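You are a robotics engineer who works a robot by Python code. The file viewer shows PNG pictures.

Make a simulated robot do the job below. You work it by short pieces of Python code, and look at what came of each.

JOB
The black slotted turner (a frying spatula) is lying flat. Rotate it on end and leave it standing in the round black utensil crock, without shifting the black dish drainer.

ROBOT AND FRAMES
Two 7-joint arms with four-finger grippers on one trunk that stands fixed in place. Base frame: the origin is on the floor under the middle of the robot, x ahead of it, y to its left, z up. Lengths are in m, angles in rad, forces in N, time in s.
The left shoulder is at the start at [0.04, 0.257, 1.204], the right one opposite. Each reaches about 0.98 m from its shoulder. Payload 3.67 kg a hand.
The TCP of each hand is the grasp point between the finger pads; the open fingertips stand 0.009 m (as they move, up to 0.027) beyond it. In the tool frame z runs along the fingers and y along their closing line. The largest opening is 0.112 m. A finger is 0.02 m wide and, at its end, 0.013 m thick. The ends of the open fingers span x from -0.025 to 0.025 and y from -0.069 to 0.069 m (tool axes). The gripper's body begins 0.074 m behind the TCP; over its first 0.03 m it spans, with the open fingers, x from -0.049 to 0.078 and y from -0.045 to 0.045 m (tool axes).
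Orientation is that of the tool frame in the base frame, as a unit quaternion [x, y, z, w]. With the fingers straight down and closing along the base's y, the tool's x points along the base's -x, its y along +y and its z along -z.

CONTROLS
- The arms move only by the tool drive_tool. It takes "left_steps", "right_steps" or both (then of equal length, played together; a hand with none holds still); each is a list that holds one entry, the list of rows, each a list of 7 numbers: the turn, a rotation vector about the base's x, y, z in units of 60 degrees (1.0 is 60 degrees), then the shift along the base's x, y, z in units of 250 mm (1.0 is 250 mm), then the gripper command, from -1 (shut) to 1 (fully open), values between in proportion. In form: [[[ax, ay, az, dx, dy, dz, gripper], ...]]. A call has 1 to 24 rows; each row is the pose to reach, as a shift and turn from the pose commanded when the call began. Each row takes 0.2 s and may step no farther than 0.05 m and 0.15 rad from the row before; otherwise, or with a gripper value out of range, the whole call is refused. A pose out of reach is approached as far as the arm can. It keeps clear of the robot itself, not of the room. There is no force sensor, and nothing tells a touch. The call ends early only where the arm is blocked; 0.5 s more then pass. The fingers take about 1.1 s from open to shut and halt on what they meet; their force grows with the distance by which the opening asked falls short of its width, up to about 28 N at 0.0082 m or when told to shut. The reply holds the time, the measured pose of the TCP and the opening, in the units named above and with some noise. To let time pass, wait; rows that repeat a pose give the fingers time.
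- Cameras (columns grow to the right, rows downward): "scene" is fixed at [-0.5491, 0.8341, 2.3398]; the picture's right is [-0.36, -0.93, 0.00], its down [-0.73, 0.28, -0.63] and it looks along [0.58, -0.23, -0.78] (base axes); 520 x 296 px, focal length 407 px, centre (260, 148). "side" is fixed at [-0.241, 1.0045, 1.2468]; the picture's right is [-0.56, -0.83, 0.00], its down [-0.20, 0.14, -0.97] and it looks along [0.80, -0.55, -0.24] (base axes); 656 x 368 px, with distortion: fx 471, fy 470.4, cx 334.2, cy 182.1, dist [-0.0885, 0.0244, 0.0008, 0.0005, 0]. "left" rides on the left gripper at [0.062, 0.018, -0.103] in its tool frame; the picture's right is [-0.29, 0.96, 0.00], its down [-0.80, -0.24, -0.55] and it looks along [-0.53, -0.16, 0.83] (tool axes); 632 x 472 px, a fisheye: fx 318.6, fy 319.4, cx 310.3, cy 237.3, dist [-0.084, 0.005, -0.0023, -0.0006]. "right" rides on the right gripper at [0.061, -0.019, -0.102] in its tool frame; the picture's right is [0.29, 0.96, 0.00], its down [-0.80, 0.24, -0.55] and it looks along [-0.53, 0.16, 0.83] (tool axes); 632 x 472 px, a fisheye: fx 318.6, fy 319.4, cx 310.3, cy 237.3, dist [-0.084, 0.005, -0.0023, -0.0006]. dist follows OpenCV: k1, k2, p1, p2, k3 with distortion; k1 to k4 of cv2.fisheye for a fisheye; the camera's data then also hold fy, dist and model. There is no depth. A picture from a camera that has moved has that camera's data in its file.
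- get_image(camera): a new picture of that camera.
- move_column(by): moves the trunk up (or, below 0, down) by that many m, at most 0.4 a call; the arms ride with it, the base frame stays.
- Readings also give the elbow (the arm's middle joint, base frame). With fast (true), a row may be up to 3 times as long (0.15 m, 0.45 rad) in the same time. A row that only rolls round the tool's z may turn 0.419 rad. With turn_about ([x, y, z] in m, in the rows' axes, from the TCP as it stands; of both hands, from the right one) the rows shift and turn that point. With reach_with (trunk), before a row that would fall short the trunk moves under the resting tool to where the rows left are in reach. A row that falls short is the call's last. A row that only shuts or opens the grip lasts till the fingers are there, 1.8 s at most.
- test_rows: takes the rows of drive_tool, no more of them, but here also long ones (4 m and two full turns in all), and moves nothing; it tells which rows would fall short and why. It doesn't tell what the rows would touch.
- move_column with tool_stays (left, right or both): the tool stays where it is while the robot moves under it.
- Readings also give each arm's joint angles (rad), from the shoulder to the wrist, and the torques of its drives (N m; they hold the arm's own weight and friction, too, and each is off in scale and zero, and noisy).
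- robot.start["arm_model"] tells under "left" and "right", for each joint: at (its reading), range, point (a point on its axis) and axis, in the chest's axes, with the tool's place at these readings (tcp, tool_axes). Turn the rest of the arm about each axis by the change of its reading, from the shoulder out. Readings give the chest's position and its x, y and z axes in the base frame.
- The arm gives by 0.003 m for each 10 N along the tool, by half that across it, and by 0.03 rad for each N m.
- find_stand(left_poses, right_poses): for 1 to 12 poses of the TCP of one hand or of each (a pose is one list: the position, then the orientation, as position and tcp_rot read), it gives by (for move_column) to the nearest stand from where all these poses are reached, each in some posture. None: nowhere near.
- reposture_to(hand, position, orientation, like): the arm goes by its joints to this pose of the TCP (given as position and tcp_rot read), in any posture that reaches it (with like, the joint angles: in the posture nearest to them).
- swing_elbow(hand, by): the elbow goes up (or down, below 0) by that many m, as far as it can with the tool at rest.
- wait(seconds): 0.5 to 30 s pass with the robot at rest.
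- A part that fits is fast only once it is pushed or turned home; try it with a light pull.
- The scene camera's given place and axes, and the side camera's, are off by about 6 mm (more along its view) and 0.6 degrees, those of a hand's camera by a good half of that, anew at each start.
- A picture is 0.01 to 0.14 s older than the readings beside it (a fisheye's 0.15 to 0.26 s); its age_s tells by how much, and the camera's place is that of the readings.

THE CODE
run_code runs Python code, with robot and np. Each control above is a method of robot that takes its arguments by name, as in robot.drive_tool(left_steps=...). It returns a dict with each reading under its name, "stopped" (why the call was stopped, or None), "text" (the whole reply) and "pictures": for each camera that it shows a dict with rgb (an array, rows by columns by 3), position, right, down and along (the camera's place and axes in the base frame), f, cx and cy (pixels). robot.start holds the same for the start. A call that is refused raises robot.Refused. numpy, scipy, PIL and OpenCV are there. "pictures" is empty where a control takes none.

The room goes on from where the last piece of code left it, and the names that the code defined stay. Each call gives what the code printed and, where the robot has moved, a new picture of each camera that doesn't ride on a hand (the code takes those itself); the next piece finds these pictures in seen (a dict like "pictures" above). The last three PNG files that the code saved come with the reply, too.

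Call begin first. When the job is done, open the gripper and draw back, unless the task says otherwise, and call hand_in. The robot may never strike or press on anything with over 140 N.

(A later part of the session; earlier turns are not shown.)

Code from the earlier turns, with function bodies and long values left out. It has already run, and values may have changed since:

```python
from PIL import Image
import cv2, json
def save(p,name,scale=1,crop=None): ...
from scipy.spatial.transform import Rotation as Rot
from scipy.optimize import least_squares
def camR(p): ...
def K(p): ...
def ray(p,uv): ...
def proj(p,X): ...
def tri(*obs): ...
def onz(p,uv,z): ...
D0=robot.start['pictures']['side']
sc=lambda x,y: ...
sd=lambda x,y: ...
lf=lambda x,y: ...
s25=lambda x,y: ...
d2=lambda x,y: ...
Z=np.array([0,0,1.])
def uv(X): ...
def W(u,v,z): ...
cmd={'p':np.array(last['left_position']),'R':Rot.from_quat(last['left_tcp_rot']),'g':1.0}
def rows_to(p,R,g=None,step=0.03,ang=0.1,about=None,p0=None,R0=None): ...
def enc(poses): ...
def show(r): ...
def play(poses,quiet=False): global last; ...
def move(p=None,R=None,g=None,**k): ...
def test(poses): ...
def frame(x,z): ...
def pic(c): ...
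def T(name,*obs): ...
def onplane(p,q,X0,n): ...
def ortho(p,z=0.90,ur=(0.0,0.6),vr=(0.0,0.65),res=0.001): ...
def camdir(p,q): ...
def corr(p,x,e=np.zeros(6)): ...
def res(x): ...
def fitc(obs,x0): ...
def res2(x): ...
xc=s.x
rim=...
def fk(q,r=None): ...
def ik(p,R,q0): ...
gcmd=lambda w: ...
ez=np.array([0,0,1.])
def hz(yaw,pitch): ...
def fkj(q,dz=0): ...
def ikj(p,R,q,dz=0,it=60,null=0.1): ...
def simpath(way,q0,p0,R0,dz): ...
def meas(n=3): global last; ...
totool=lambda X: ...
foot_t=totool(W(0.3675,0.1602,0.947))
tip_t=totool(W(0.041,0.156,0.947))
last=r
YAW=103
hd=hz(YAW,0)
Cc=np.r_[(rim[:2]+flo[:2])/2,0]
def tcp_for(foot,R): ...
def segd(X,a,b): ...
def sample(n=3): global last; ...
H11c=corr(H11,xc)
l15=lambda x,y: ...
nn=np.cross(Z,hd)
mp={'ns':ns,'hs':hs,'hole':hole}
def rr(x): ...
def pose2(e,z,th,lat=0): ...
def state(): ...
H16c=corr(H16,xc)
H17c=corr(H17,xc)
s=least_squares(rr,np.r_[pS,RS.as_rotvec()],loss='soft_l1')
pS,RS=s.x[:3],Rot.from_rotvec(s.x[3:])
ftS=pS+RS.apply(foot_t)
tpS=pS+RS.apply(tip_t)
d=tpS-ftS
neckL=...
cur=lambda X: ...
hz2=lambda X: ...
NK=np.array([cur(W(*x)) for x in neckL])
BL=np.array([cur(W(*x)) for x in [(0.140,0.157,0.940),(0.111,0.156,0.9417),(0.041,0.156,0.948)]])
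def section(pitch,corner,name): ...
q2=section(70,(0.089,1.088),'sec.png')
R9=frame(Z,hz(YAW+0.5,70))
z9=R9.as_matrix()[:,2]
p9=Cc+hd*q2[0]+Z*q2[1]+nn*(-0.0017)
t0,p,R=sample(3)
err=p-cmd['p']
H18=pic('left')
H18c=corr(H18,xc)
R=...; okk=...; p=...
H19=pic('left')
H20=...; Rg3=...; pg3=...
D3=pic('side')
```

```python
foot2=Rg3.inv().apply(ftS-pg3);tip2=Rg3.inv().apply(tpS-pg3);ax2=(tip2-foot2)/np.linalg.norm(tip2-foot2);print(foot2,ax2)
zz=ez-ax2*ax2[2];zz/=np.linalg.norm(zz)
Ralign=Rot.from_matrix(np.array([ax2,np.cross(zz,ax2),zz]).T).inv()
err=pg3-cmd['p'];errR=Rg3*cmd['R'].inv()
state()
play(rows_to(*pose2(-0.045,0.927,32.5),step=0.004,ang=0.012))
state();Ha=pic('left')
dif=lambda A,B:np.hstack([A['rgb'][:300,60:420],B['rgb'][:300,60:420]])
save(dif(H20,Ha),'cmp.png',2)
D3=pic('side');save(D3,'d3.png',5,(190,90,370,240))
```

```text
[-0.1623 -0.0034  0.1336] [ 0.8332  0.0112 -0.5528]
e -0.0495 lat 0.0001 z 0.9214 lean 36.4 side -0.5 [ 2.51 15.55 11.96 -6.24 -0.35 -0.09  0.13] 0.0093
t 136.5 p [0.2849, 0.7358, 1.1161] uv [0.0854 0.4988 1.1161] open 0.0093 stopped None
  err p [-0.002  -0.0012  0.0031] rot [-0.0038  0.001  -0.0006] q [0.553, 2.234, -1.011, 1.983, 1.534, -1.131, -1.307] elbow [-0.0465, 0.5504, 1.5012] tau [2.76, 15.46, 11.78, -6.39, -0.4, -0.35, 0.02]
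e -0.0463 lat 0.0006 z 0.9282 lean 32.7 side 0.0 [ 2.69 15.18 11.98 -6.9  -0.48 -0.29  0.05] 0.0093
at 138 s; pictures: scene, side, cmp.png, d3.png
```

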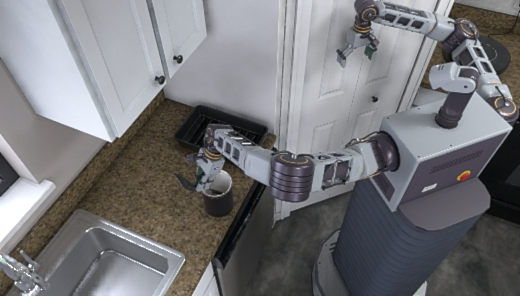

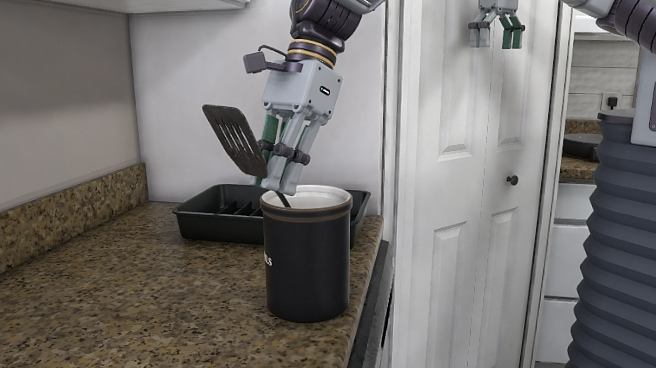

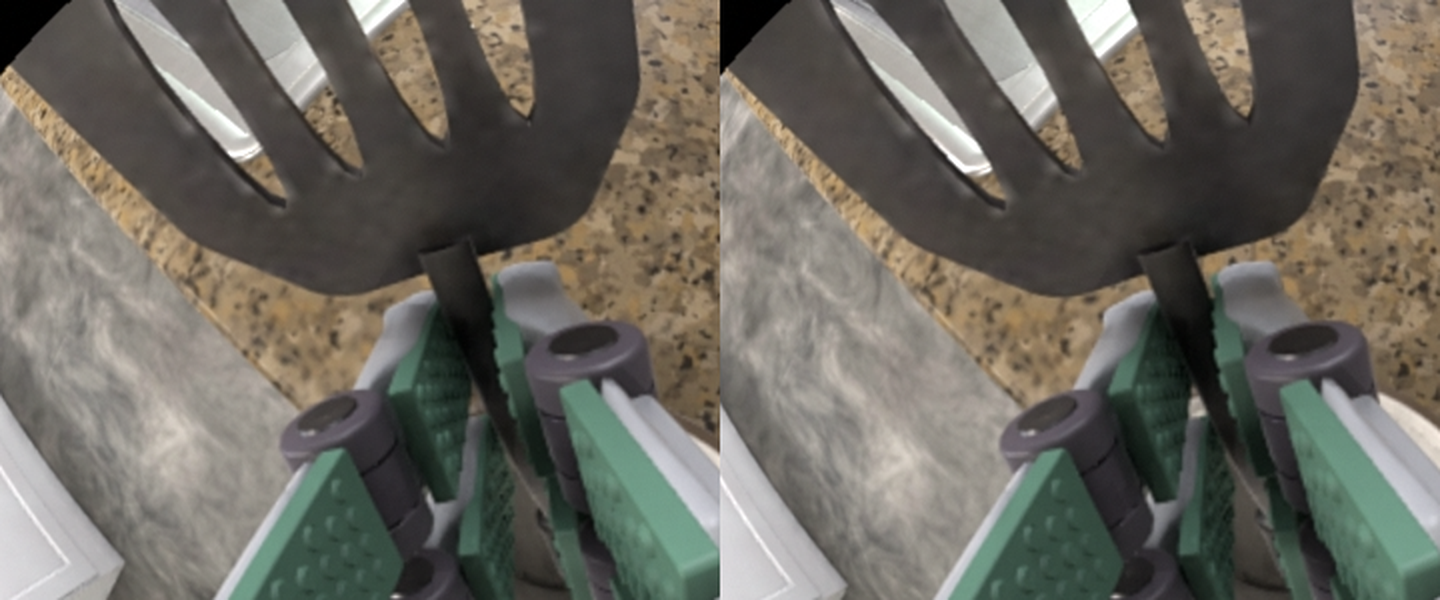

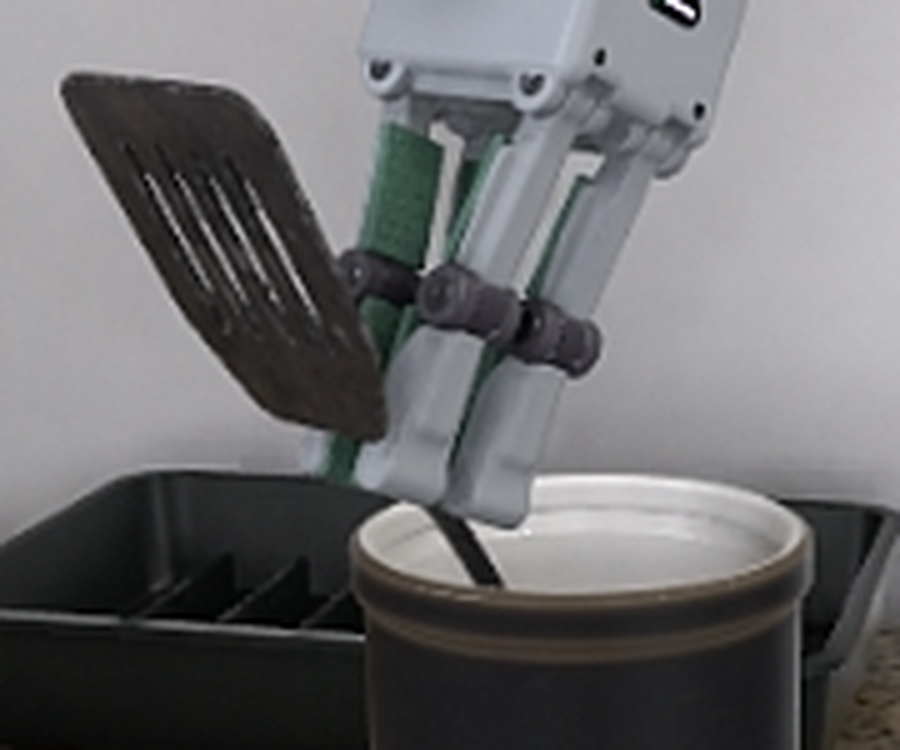

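```python
foot2[1]=-0.0015;ax2[1]=0.006;ax2/=np.linalg.norm(ax2);zz=ez-ax2*ax2[2];zz/=np.linalg.norm(zz)
Ralign=Rot.from_matrix(np.array([ax2,np.cross(zz,ax2),zz]).T).inv()
path=[];p0,R0=cmd['p'],cmd['R']
for w,st,an in [(pose2(-0.018,0.929,20),0.01,0.035),(pose2(0.012,0.929,6),0.01,0.035),(pose2(0.020,0.927,6),0.003,0.04)]:
    path+=rows_to(*w,step=st,ang=an,p0=p0,R0=R0);p0,R0=w
play(path)
t0,p,R=state()
Hb=pic('left');save(dif(H20,Hb),'cmp.png',2)
if last['left_opening']>0.008:
  for i in range(11):
    play([(cmd['p']+hd*0.002,cmd['R'],-1)],quiet=True)
    t,p,R=state()
    if np.linalg.norm((t-t0)[4:6])>0.16: print('touch');break
D3=pic('side');save(D3,'d3.png',4,(200,20,420,240))
```

```text
t 141.8 p [0.2909, 0.7079, 1.1369] uv [0.0703 0.4746 1.1369] open 0.0093 stopped None
  err p [-0.0016 -0.0009  0.0017] rot [-0.0046  0.0017 -0.0005] q [0.332, 2.224, -0.829, 2.194, 1.096, -1.389, -0.85] elbow [0.0, 0.5492, 1.5148] tau [4.75, 15.56, 10.15, -5.62, -0.92, -1.08, 0.13]
e 0.0189 lat -0.0001 z 0.9269 lean 6.3 side 0.1 [ 4.38 15.22 10.3  -5.97 -0.83 -1.2   0.07] 0.0093
e 0.0213 lat 0.0007 z 0.9270 lean 6.3 side 0.1 [ 4.29 15.15 10.31 -6.04 -0.85 -1.24  0.05] 0.0093
e 0.0229 lat 0.0010 z 0.9259 lean 6.3 side 0.1 [ 4.3  15.28 10.27 -5.92 -0.87 -1.22  0.05] 0.0093
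e 0.0243 lat 0.0012 z 0.9271 lean 6.3 side 0.1 [ 4.22 15.45 10.17 -5.91 -0.86 -1.2   0.05] 0.0093
e 0.0261 lat 0.0006 z 0.9278 lean 6.3 side 0.1 [ 4.27 15.28 10.12 -5.92 -0.84 -1.2   0.07] 0.0093
e 0.0294 lat 0.0012 z 0.9272 lean 6.3 side 0.1 [ 4.4  15.45 10.19 -6.18 -0.86 -1.19  0.07] 0.0093
e 0.0306 lat 0.0010 z 0.9277 lean 6.4 side 0.1 [ 4.16 15.38 10.26 -6.14 -0.85 -1.2   0.06] 0.0093
e 0.0328 lat 0.0010 z 0.9261 lean 6.4 side 0.0 [ 4.24 15.6  10.32 -6.14 -0.87 -1.15  0.06] 0.0093
e 0.0331 lat 0.0014 z 0.9263 lean 6.4 side 0.0 [ 4.23 15.56 10.25 -6.25 -0.84 -1.17  0.05] 0.0093
e 0.0367 lat 0.0026 z 0.9263 lean 6.4 side 0.0 [ 4.2  15.59 10.26 -6.35 -0.89 -1.19  0.06] 0.0093
e 0.0382 lat 0.0001 z 0.9266 lean 6.3 side 0.3 [ 3.88 15.52 10.   -6.58 -0.93 -1.29  0.04] 0.0093
e 0.0388 lat -0.0009 z 0.9263 lean 6.3 side 0.4 [ 4.25 16.46  9.87 -6.74 -1.01 -1.49  0.02] 0.0093
touch
at 166 s; pictures: scene, side, cmp.png, d3.png
```

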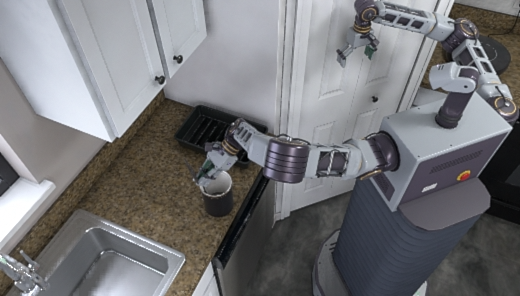

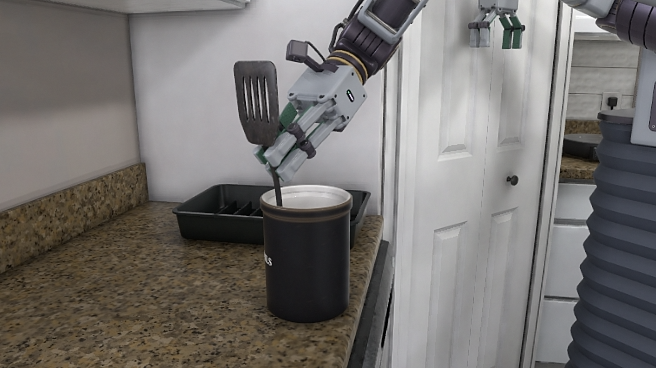

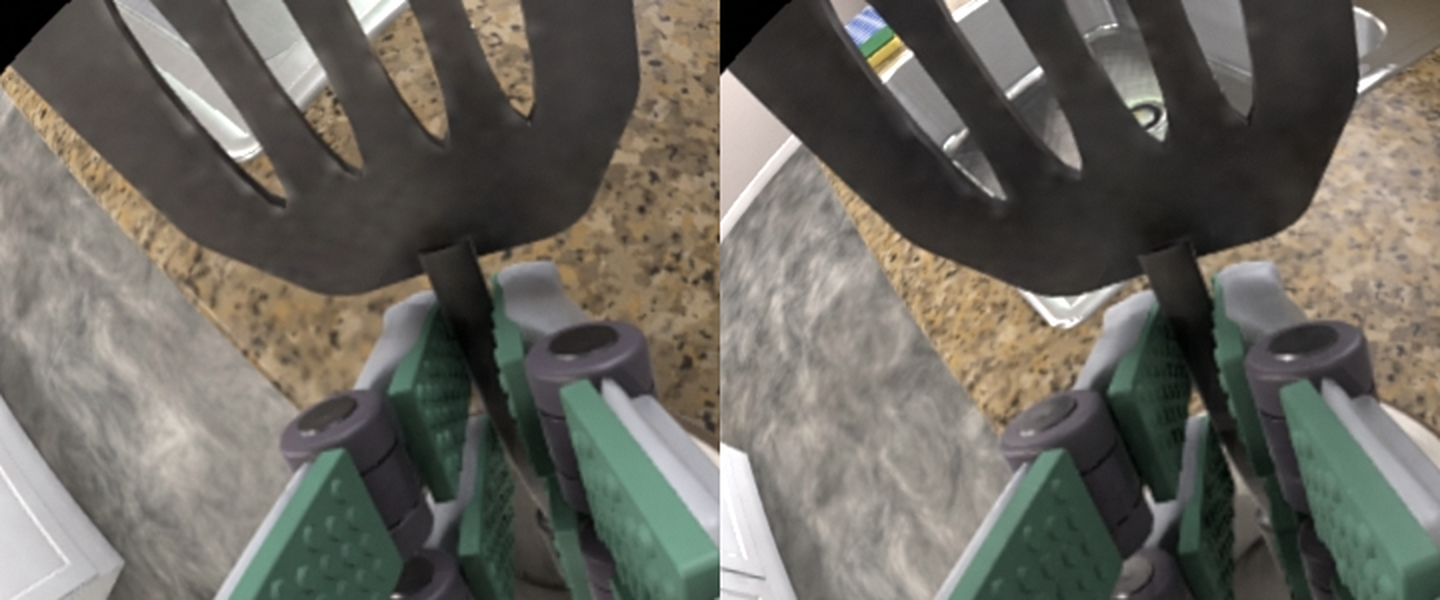

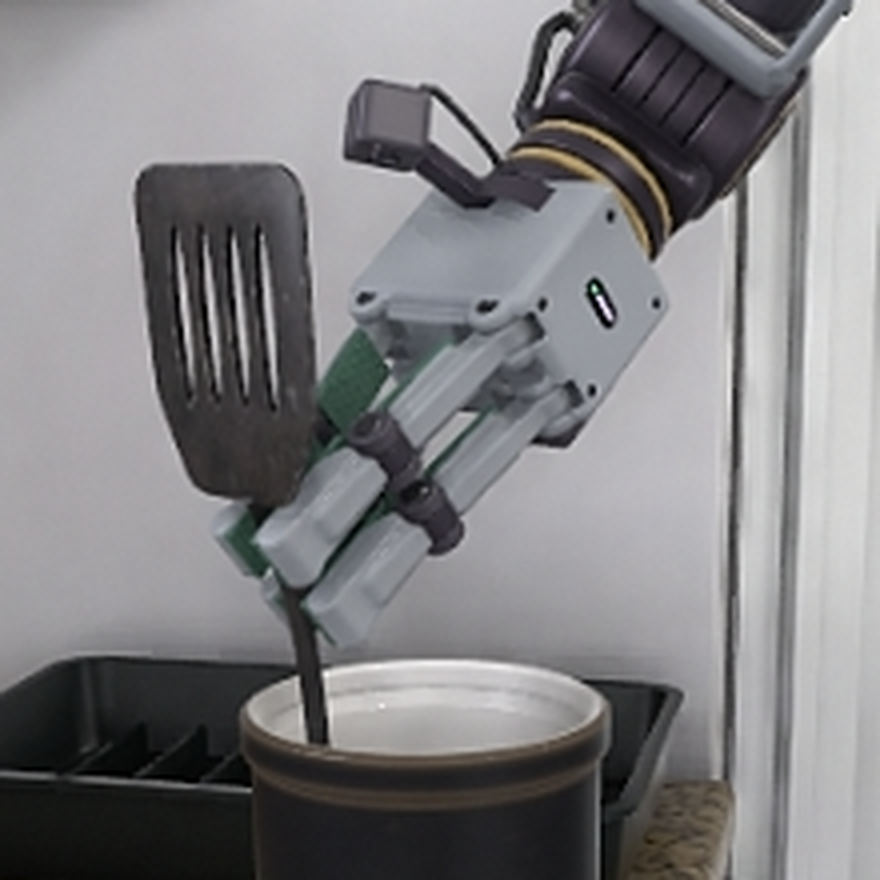

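```python
play([(cmd['p']-hd*0.0035,cmd['R'],-1)],quiet=True)
state()
play([(cmd['p']-Z*0.002,cmd['R'],-1)],quiet=True)
t0,p,R=state()
for i in range(8):
    play([(cmd['p']-Z*0.001,cmd['R'],-1)],quiet=True)
    t,p,R=state()
    if (t-t0)[5]>0.11: print('touch');break
Hb=pic('left');save(dif(H20,Hb),'cmp.png',2)
```

```text
e 0.0380 lat 0.0001 z 0.9269 lean 6.2 side 0.2 [ 4.26 15.54 10.23 -6.22 -0.84 -1.17  0.05] 0.0093
e 0.0383 lat 0.0002 z 0.9249 lean 6.0 side 0.2 [ 4.3  15.68 10.16 -6.23 -0.85 -1.16  0.06] 0.0093
e 0.0382 lat -0.0008 z 0.9242 lean 6.0 side 0.3 [ 4.3  15.75 10.19 -6.11 -0.87 -1.16  0.11] 0.0093
e 0.0374 lat -0.0001 z 0.9237 lean 6.0 side 0.2 [ 4.14 15.36 10.22 -6.22 -0.83 -1.2   0.09] 0.0093
e 0.0358 lat -0.0002 z 0.9221 lean 6.1 side 0.3 [ 4.35 15.72 10.03 -5.98 -0.87 -1.19  0.04] 0.0093
e 0.0363 lat -0.0008 z 0.9218 lean 6.0 side 0.2 [ 4.19 15.9  10.21 -6.18 -0.84 -1.22  0.04] 0.0093
e 0.0373 lat -0.0006 z 0.9202 lean 6.1 side 0.3 [ 4.37 15.89 10.29 -5.97 -0.84 -1.19  0.08] 0.0093
e 0.0374 lat 0.0002 z 0.9180 lean 6.1 side 0.3 [ 3.77 14.87  9.51 -5.12 -0.57 -0.92  0.05] 0.0093
touch
at 181 s; pictures: scene, side, cmp.png
```

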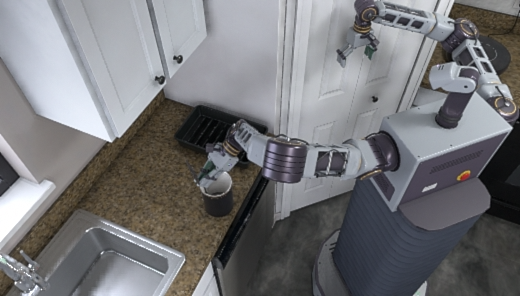

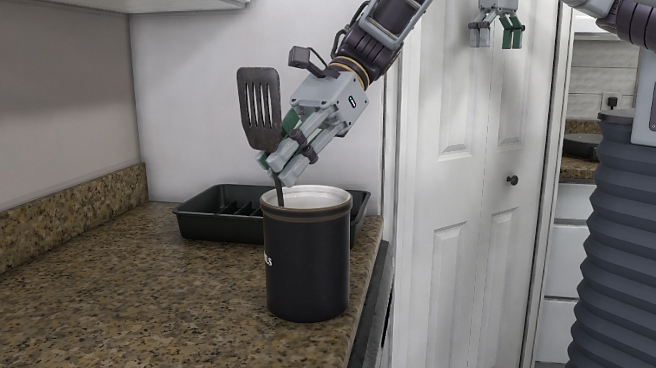

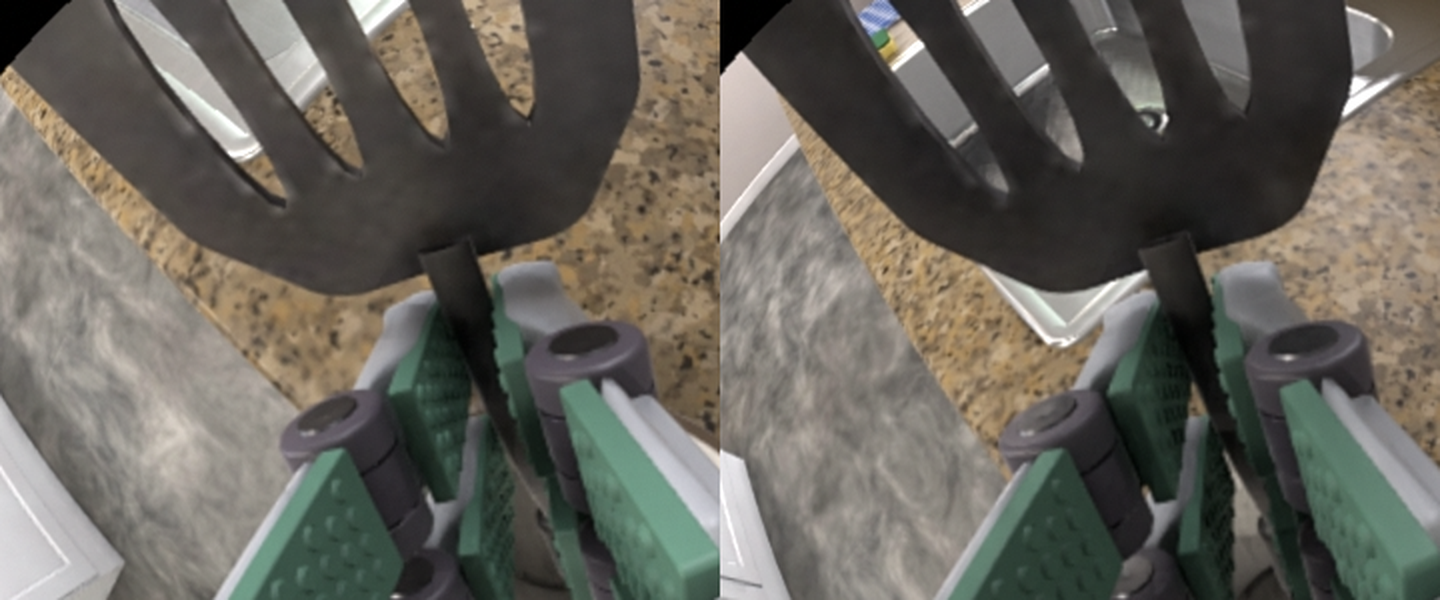

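```python
D4=pic('side');save(D4,'d4.png',6,(215,55,330,215))
Hb=pic('left');save(Hb,'hb.png',3,(100,0,450,330))
t,p,R=state()
tipnow=p+R.apply(tip2);print('predicted tip px',(proj(D4,tipnow)[0]-[215,55])*6+2.5,'per 10mm',(proj(D4,tipnow+hd*0.01)[0]-proj(D4,tipnow)[0])*6)
print('wedged tip px',proj(D4,tpS))
save(H20,'h20.png',3,(100,0,450,330))
```

```text
e 0.0373 lat 0.0001 z 0.9181 lean 6.0 side 0.3 [ 3.82 14.67  9.38 -5.28 -0.53 -0.88  0.03] 0.0093
predicted tip px [273.6631  83.5271] per 10mm [-40.5987   0.5754]
wedged tip px [[207.6384 123.3327]]
at 183 s; pictures: scene, side, d4.png, hb.png, h20.png
```

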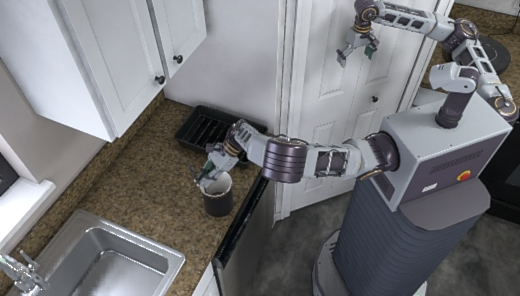

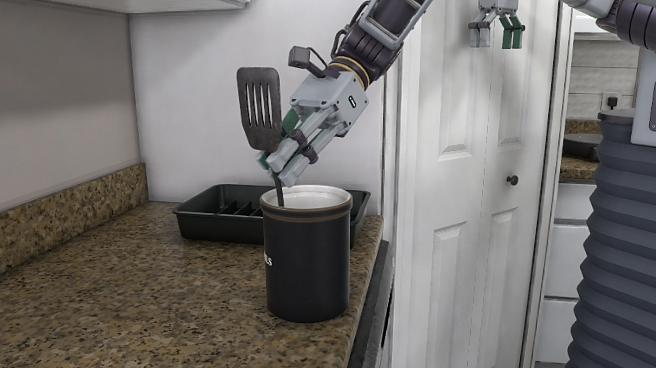

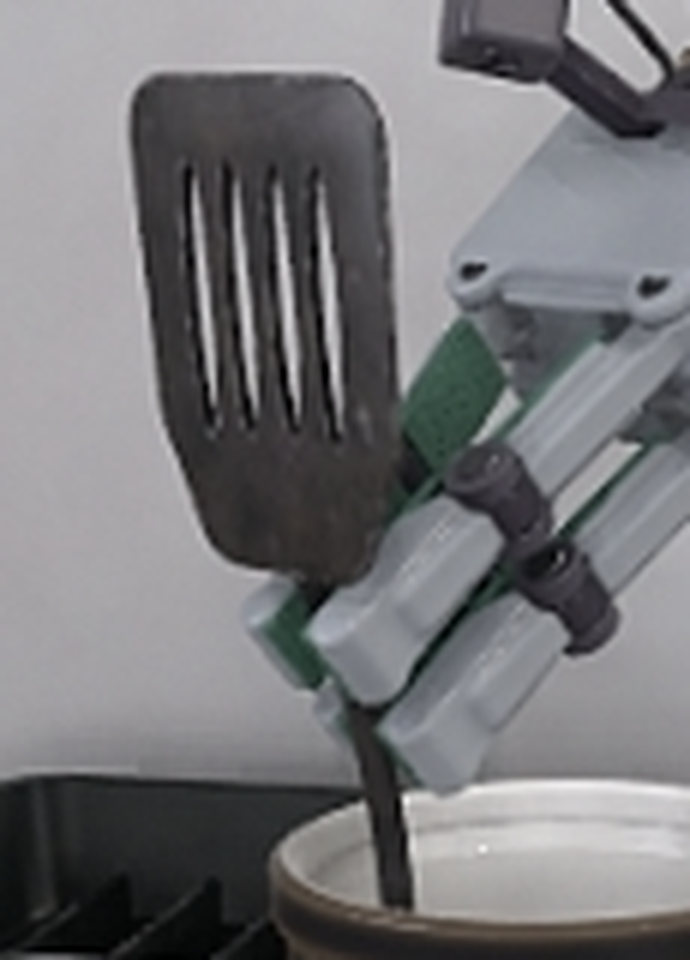

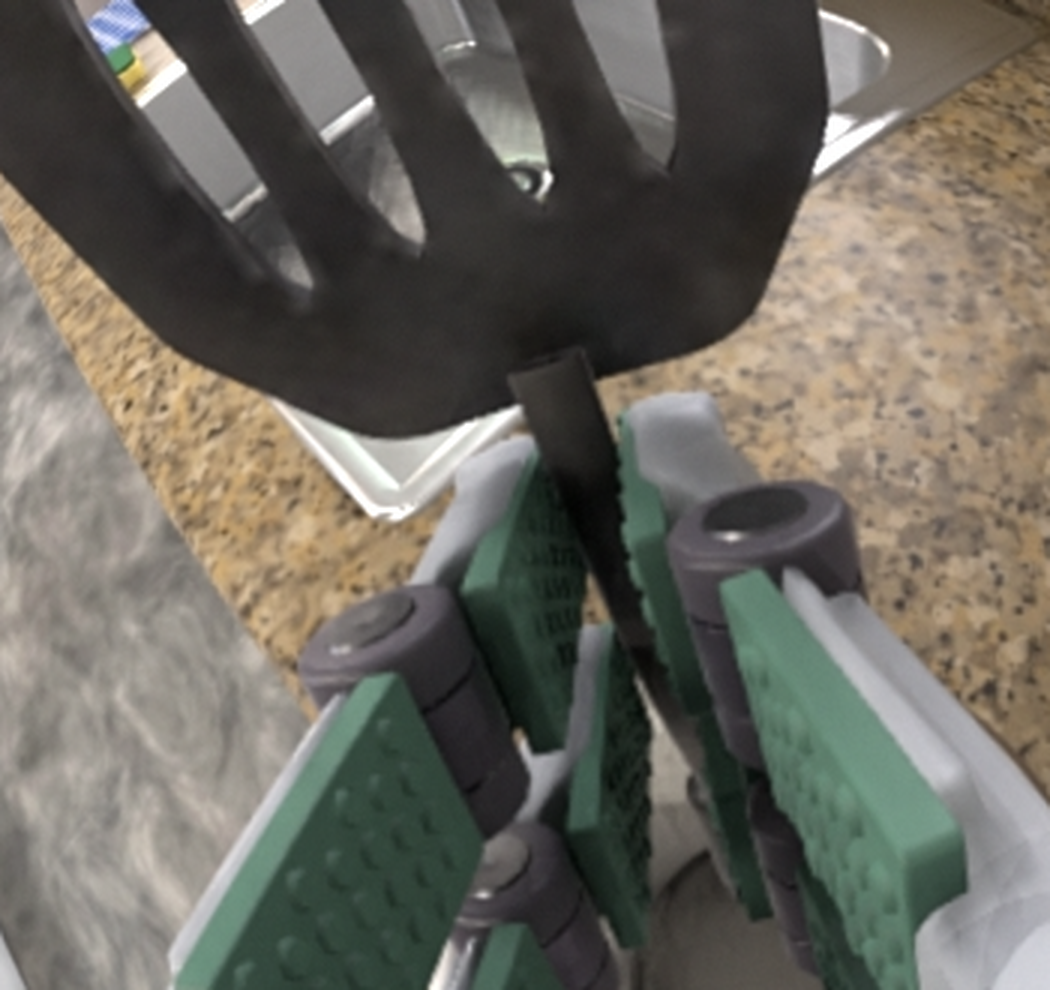

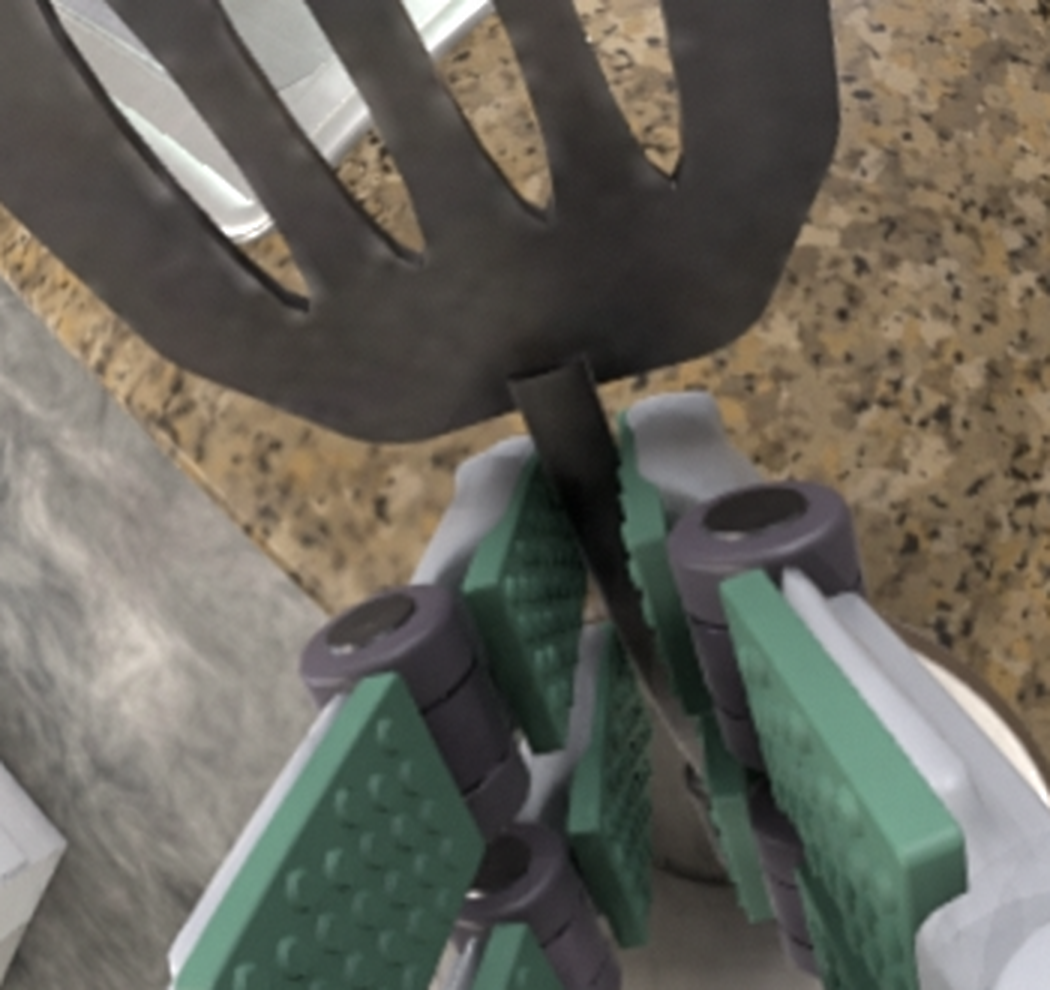

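```python
gp=np.array([0.015,0,0.016]);Rp=Rot.from_rotvec([0,-np.radians(3.3),0])
foot2=gp+Rp.apply(foot2-gp);tip2=gp+Rp.apply(tip2-gp);ax2=Rp.apply(ax2)
zz=ez-ax2*ax2[2];zz/=np.linalg.norm(zz)
Ralign=Rot.from_matrix(np.array([ax2,np.cross(zz,ax2),zz]).T).inv()
state()
play([(cmd['p']+Z*0.002*i,cmd['R'],-1) for i in (1,2,3)],quiet=True)
t,p,R=state();err=p-cmd['p'];errR=R*cmd['R'].inv();f=p+R.apply(foot2)
play(rows_to(*pose2(0.030,f[2],6.5),step=0.002,ang=0.01),quiet=True)
t0,p,R=state()
for i in range(9):
    play([(cmd['p']-Z*0.001,cmd['R'],-1)],quiet=True)
    t,p,R=state()
    if (t-t0)[5]>0.11: print('touch');break
Hc=pic('left');save(dif(Hb,Hc),'cmp.png',2)
```

```text
e 0.0252 lat 0.0002 z 0.9197 lean 9.3 side 0.3 [ 3.84 14.71  9.37 -5.28 -0.53 -0.87  0.03] 0.0093
e 0.0250 lat -0.0004 z 0.9276 lean 9.4 side 0.3 [ 4.23 15.36 10.22 -6.19 -0.83 -1.18  0.08] 0.0093
e 0.0298 lat 0.0022 z 0.9271 lean 6.7 side -0.3 [ 4.74 15.79  9.97 -5.95 -0.85 -1.29  0.06] 0.0093
e 0.0301 lat -0.0001 z 0.9258 lean 6.7 side -0.3 [ 4.53 15.66 10.04 -5.89 -0.84 -1.28  0.07] 0.0093
e 0.0290 lat 0.0016 z 0.9239 lean 6.7 side -0.3 [ 4.48 15.61 10.12 -5.89 -0.84 -1.29  0.08] 0.0093
e 0.0296 lat 0.0014 z 0.9239 lean 6.7 side -0.3 [ 4.54 15.65 10.02 -5.84 -0.87 -1.28  0.06] 0.0093
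e 0.0306 lat 0.0004 z 0.9224 lean 6.7 side -0.3 [ 4.5  15.58 10.03 -5.85 -0.86 -1.31  0.06] 0.0093
e 0.0296 lat 0.0019 z 0.9204 lean 6.7 side -0.3 [ 4.63 15.65  9.99 -5.78 -0.86 -1.32  0.05] 0.0093
e 0.0301 lat 0.0019 z 0.9202 lean 6.7 side -0.3 [ 4.55 15.88 10.04 -5.84 -0.86 -1.3   0.06] 0.0093
e 0.0302 lat 0.0019 z 0.9202 lean 6.7 side -0.3 [ 4.56 15.61 10.04 -5.69 -0.84 -1.3   0.06] 0.0093
e 0.0305 lat 0.0017 z 0.9202 lean 6.5 side -0.0 [ 4.02 14.36  8.99 -4.78 -0.38 -0.76  0.02] 0.0093
touch
at 205 s; pictures: scene, side, cmp.png
```

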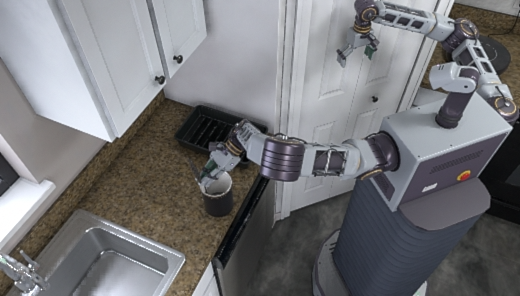

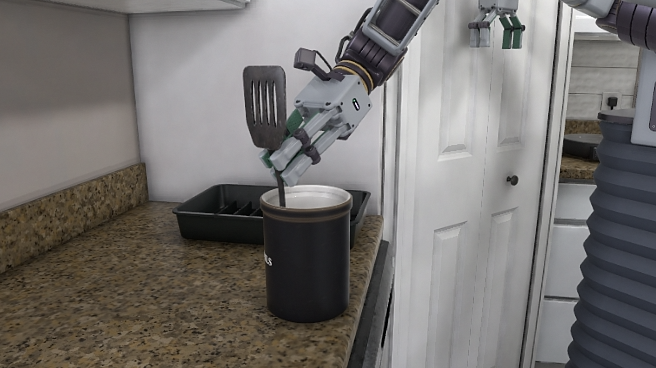

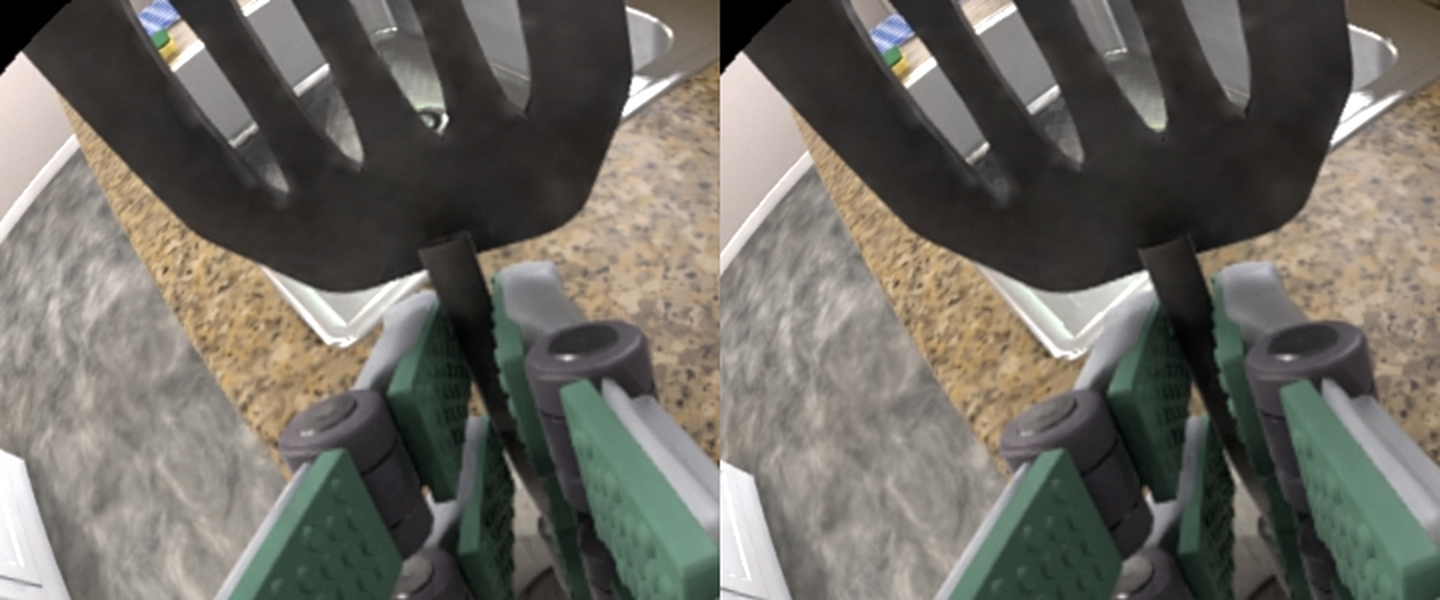

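```python
play([(cmd['p'],cmd['R'],gcmd(w)) for w in (0.004,0.004,0.0075,0.0075,0.011,0.011,0.011,0.011,0.0145,0.0145,0.0145,0.018,0.022,0.026,0.03)])
state()
Hd=pic('left');save(Hd,'hd.png',1.5)
D4=pic('side');save(D4,'d4.png',4,(180,40,400,240))
```

```text
t 208.6 p [0.2877, 0.7203, 1.1274] uv [0.0766 0.4857 1.1274] open 0.0299 stopped None
  err p [-0.0025 -0.0012  0.0018] rot [-0.0034 -0.0036 -0.0006] q [0.29, 2.199, -0.84, 2.175, 1.026, -1.401, -0.81] elbow [0.0062, 0.5581, 1.5096] tau [4.16, 15.09, 9.76, -5.72, -0.81, -1.23, 0.06]
e 0.0300 lat 0.0000 z 0.9184 lean 6.7 side 0.1 [ 4.49 15.44  9.71 -5.44 -0.76 -1.19  0.09] 0.0299
at 210 s; pictures: scene, side, hd.png, d4.png
```

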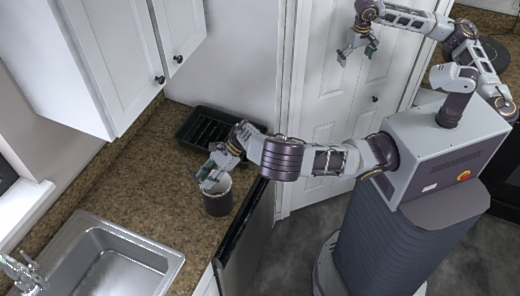

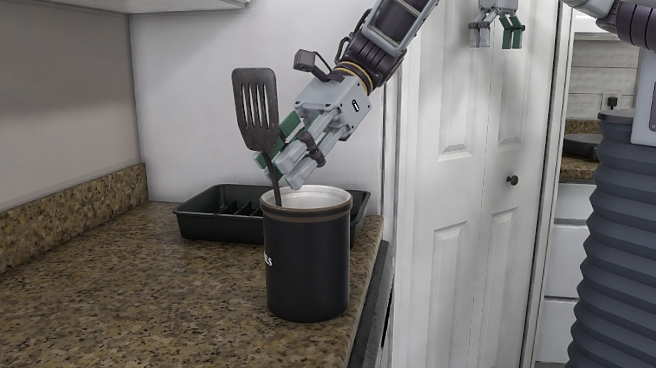

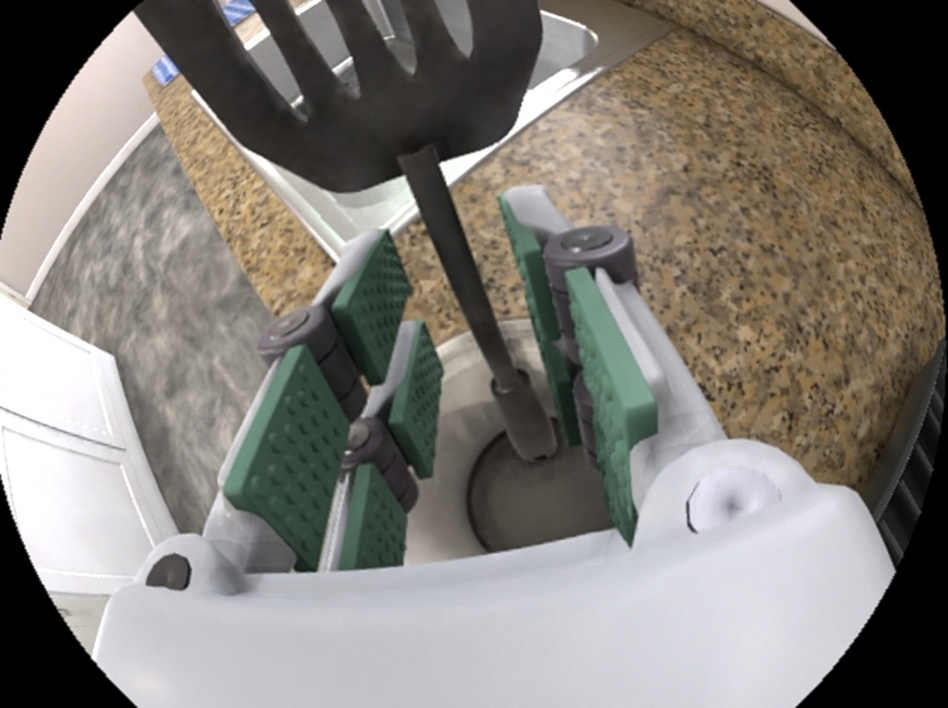

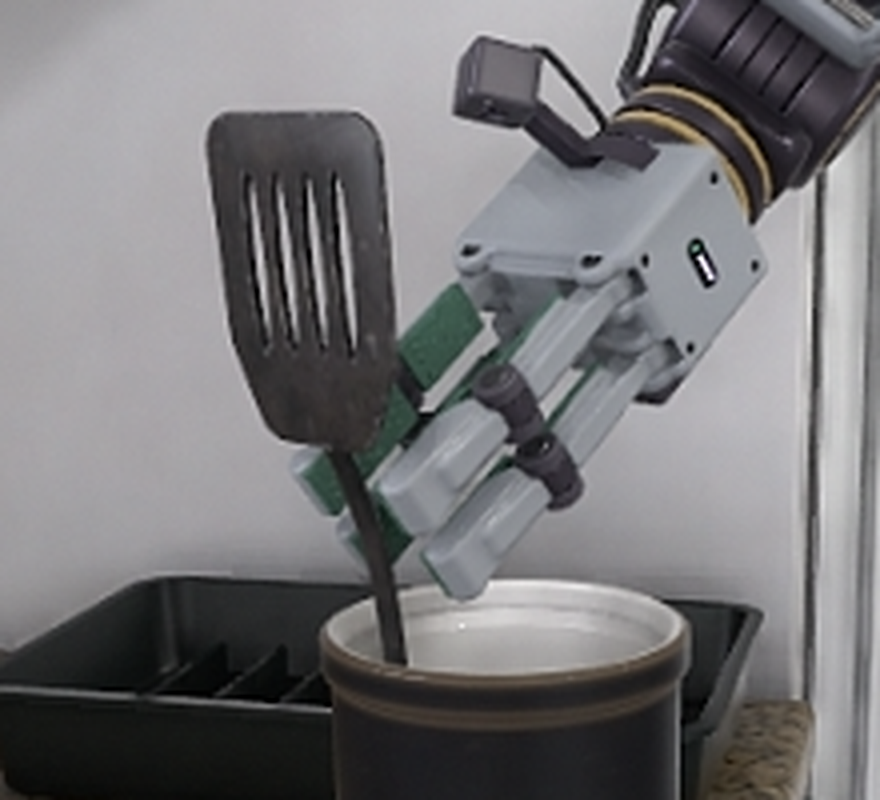

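```python
move(cmd['p']-hd*0.035+Z*0.012,step=0.008)
test(rows_to(cmd['p']-hd*0.05+Z*0.07,cmd['R']))
move(cmd['p']-hd*0.05+Z*0.07,step=0.015)
move(g=1.0)
def pose_now():
    a=pic('side');b=pic('left');return a,b
robot.wait(seconds=1);A0,B0=pose_now()
robot.wait(seconds=30);A1,B1=pose_now()
robot.wait(seconds=30);A2,B2=pose_now()
def shift(a,b,box):
    x0,y0,x1,y1=box;g=lambda p:cv2.cvtColor(p['rgb'][y0:y1,x0:x1],cv2.COLOR_RGB2GRAY).astype(np.float32)
    M=np.eye(2,3,dtype=np.float32);cc,M=cv2.findTransformECC(g(a),g(b),M,cv2.MOTION_TRANSLATION,(3,100,1e-6));return M[:,2].round(3),round(cc,3)
print('blade',shift(A0,A1,(222,58,288,150)),shift(A0,A2,(222,58,288,150)))
print('drainer vs start',shift(D0,A2,(165,203,215,245)),'crock vs start',shift(D0,A2,(255,240,360,330)))
save(B2,'b2.png',2)
save(np.hstack([A0['rgb'][50:330,160:390],A2['rgb'][50:330,160:390]]),'cmp.png',3)
```

```text
t 211.5 p [0.2963, 0.6856, 1.1391] uv [0.0586 0.4548 1.1391] open 0.0299 stopped None
  err p [-0.0018 -0.0018  0.0015] rot [-0.0027 -0.0041 -0.0027] q [0.291, 2.19, -0.766, 2.236, 1.061, -1.489, -0.785] elbow [0.009, 0.5574, 1.5096] tau [4.35, 14.64, 10.09, -5.13, -0.72, -1.31, 0.05]
every row is in reach
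t 213.0 p [0.3064, 0.6363, 1.2103] uv [0.0316 0.4124 1.2103] open 0.0299 stopped None
  err p [-0.0029 -0.0024  0.0027] rot [-0.0027 -0.0041 -0.0027] q [0.361, 2.243, -0.593, 2.309, 1.22, -1.642, -0.846] elbow [-0.01, 0.5439, 1.527] tau [4.26, 12.56, 10.41, -5.73, -0.74, -1.23, 0.14]
t 214.0 p [0.3067, 0.6374, 1.2098] uv [0.0326 0.4129 1.2098] open 0.112 stopped None
  err p [-0.0026 -0.0013  0.0022] rot [-0.0059  0.0018 -0.0026] q [0.361, 2.243, -0.593, 2.307, 1.223, -1.642, -0.852] elbow [-0.01, 0.5439, 1.527] tau [4.4, 12.75, 10.12, -6.44, -0.8, -1.04, 0.1]
blade (array([0.021, 0.017], dtype=float32), 1.0) (array([0.005, 0.   ], dtype=float32), 1.0)
drainer vs start (array([-0.032, -0.04 ], dtype=float32), 0.99) crock vs start (array([0.105, 0.062], dtype=float32), 0.994)
at 275 s; pictures: scene, side, b2.png, cmp.png
```

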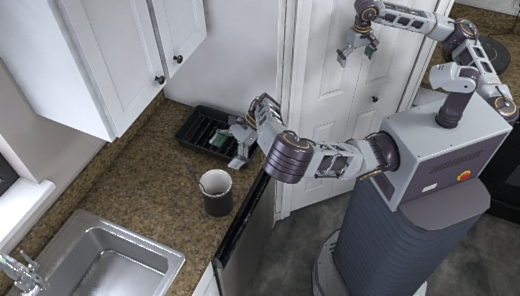

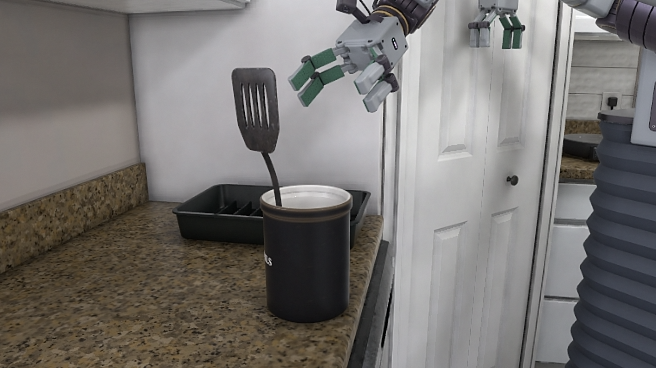

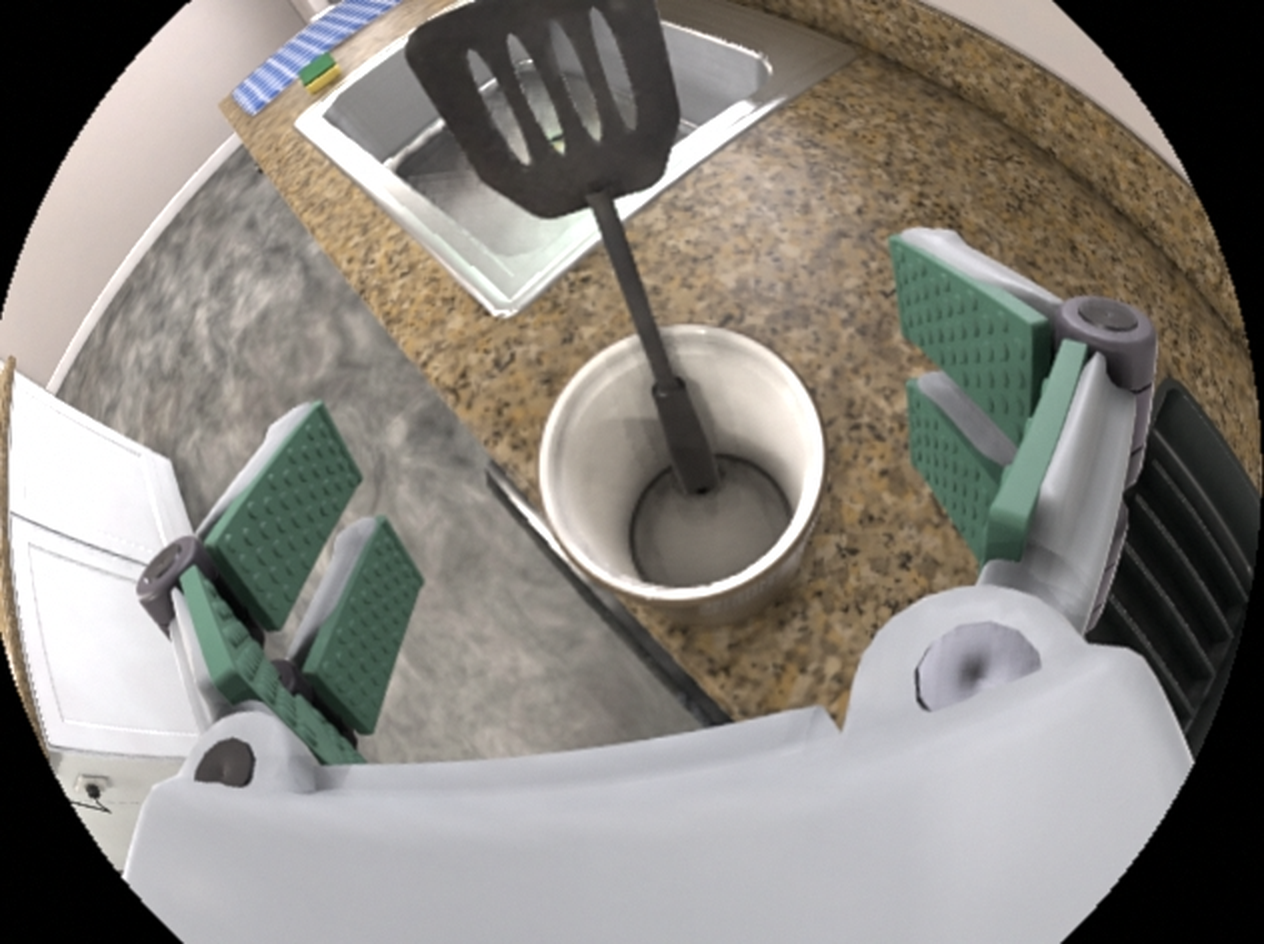

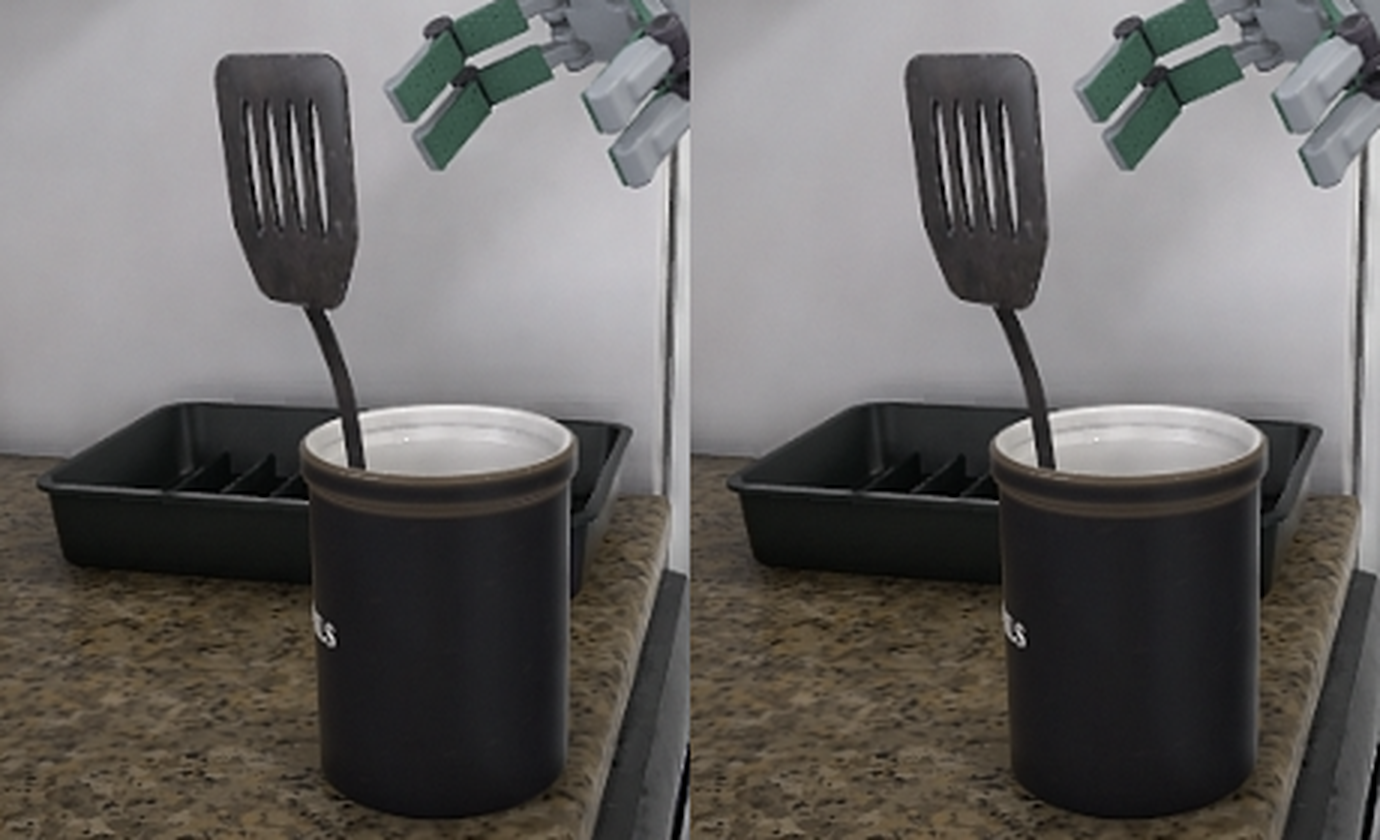

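```python
Rf=frame(Z,hz(YAW,60));pf=W(0.02,0.29,1.27)
r=test(rows_to(pf,Rf))
if 'every row' in r['text']: move(pf,Rf,step=0.02,ang=0.06)
robot.wait(seconds=3)
A3=pic('side');print('blade',shift(A0,A3,(222,58,284,150)),'drainer',shift(D0,A3,(165,203,215,245)))
B3=pic('left');save(B3,'b3.png',1.5)
tp=onplane(A3,(253.5,68),Cc,nn);d=tp-(Cc+hd*0.029+Z*0.921);print('lean',np.degrees(np.arccos(d[2]/np.linalg.norm(d))))
```

```text
every row is in reach
t 276.9 p [0.3816, 0.5398, 1.2713] uv [0.0184 0.2907 1.2713] open 0.112 stopped None
  err p [-0.0016 -0.0006  0.0013] rot [-0.007  -0.0008 -0.0025] q [0.272, 2.115, -0.138, 2.121, 1.682, -1.744, -0.955] elbow [0.0205, 0.5592, 1.5016] tau [7.15, 12.65, 11.36, -7.11, -0.41, -0.66, 0.02]
blade (array([-0.024,  0.078], dtype=float32), 0.998) drainer (array([-0.04 , -0.073], dtype=float32), 0.989)
lean 8.966035877652196
at 280 s; pictures: scene, side, b3.png
```

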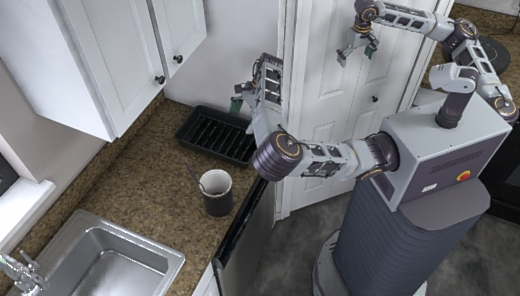

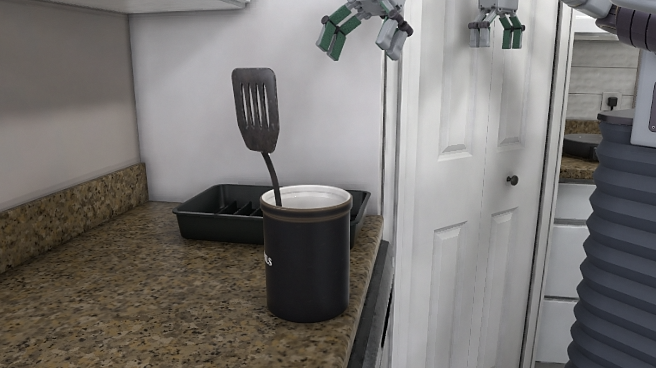

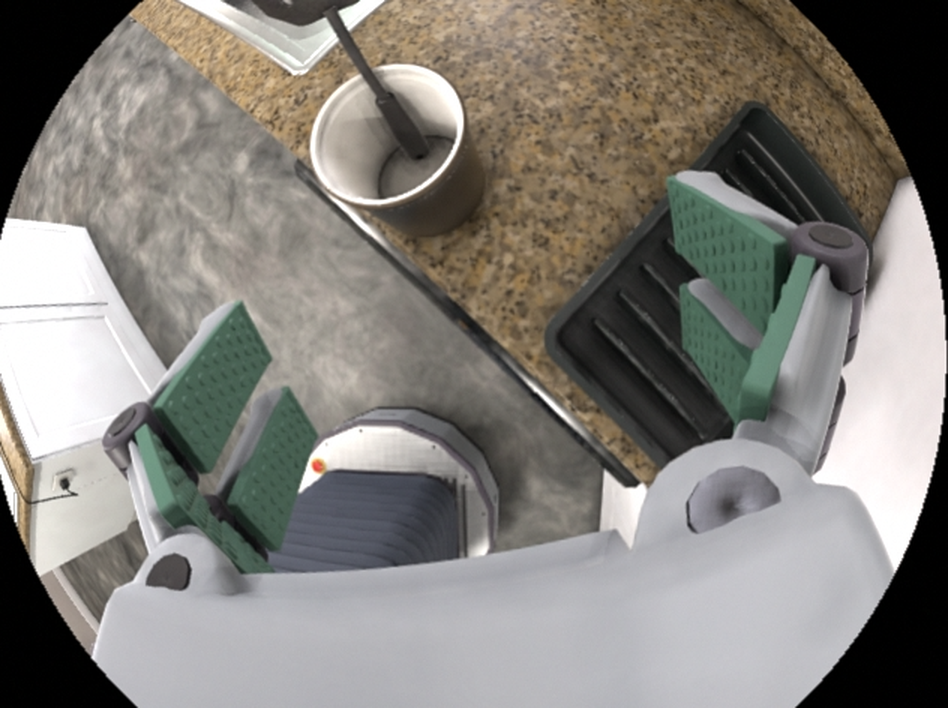

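Request:
hand_in()

```text
Handed in.
```

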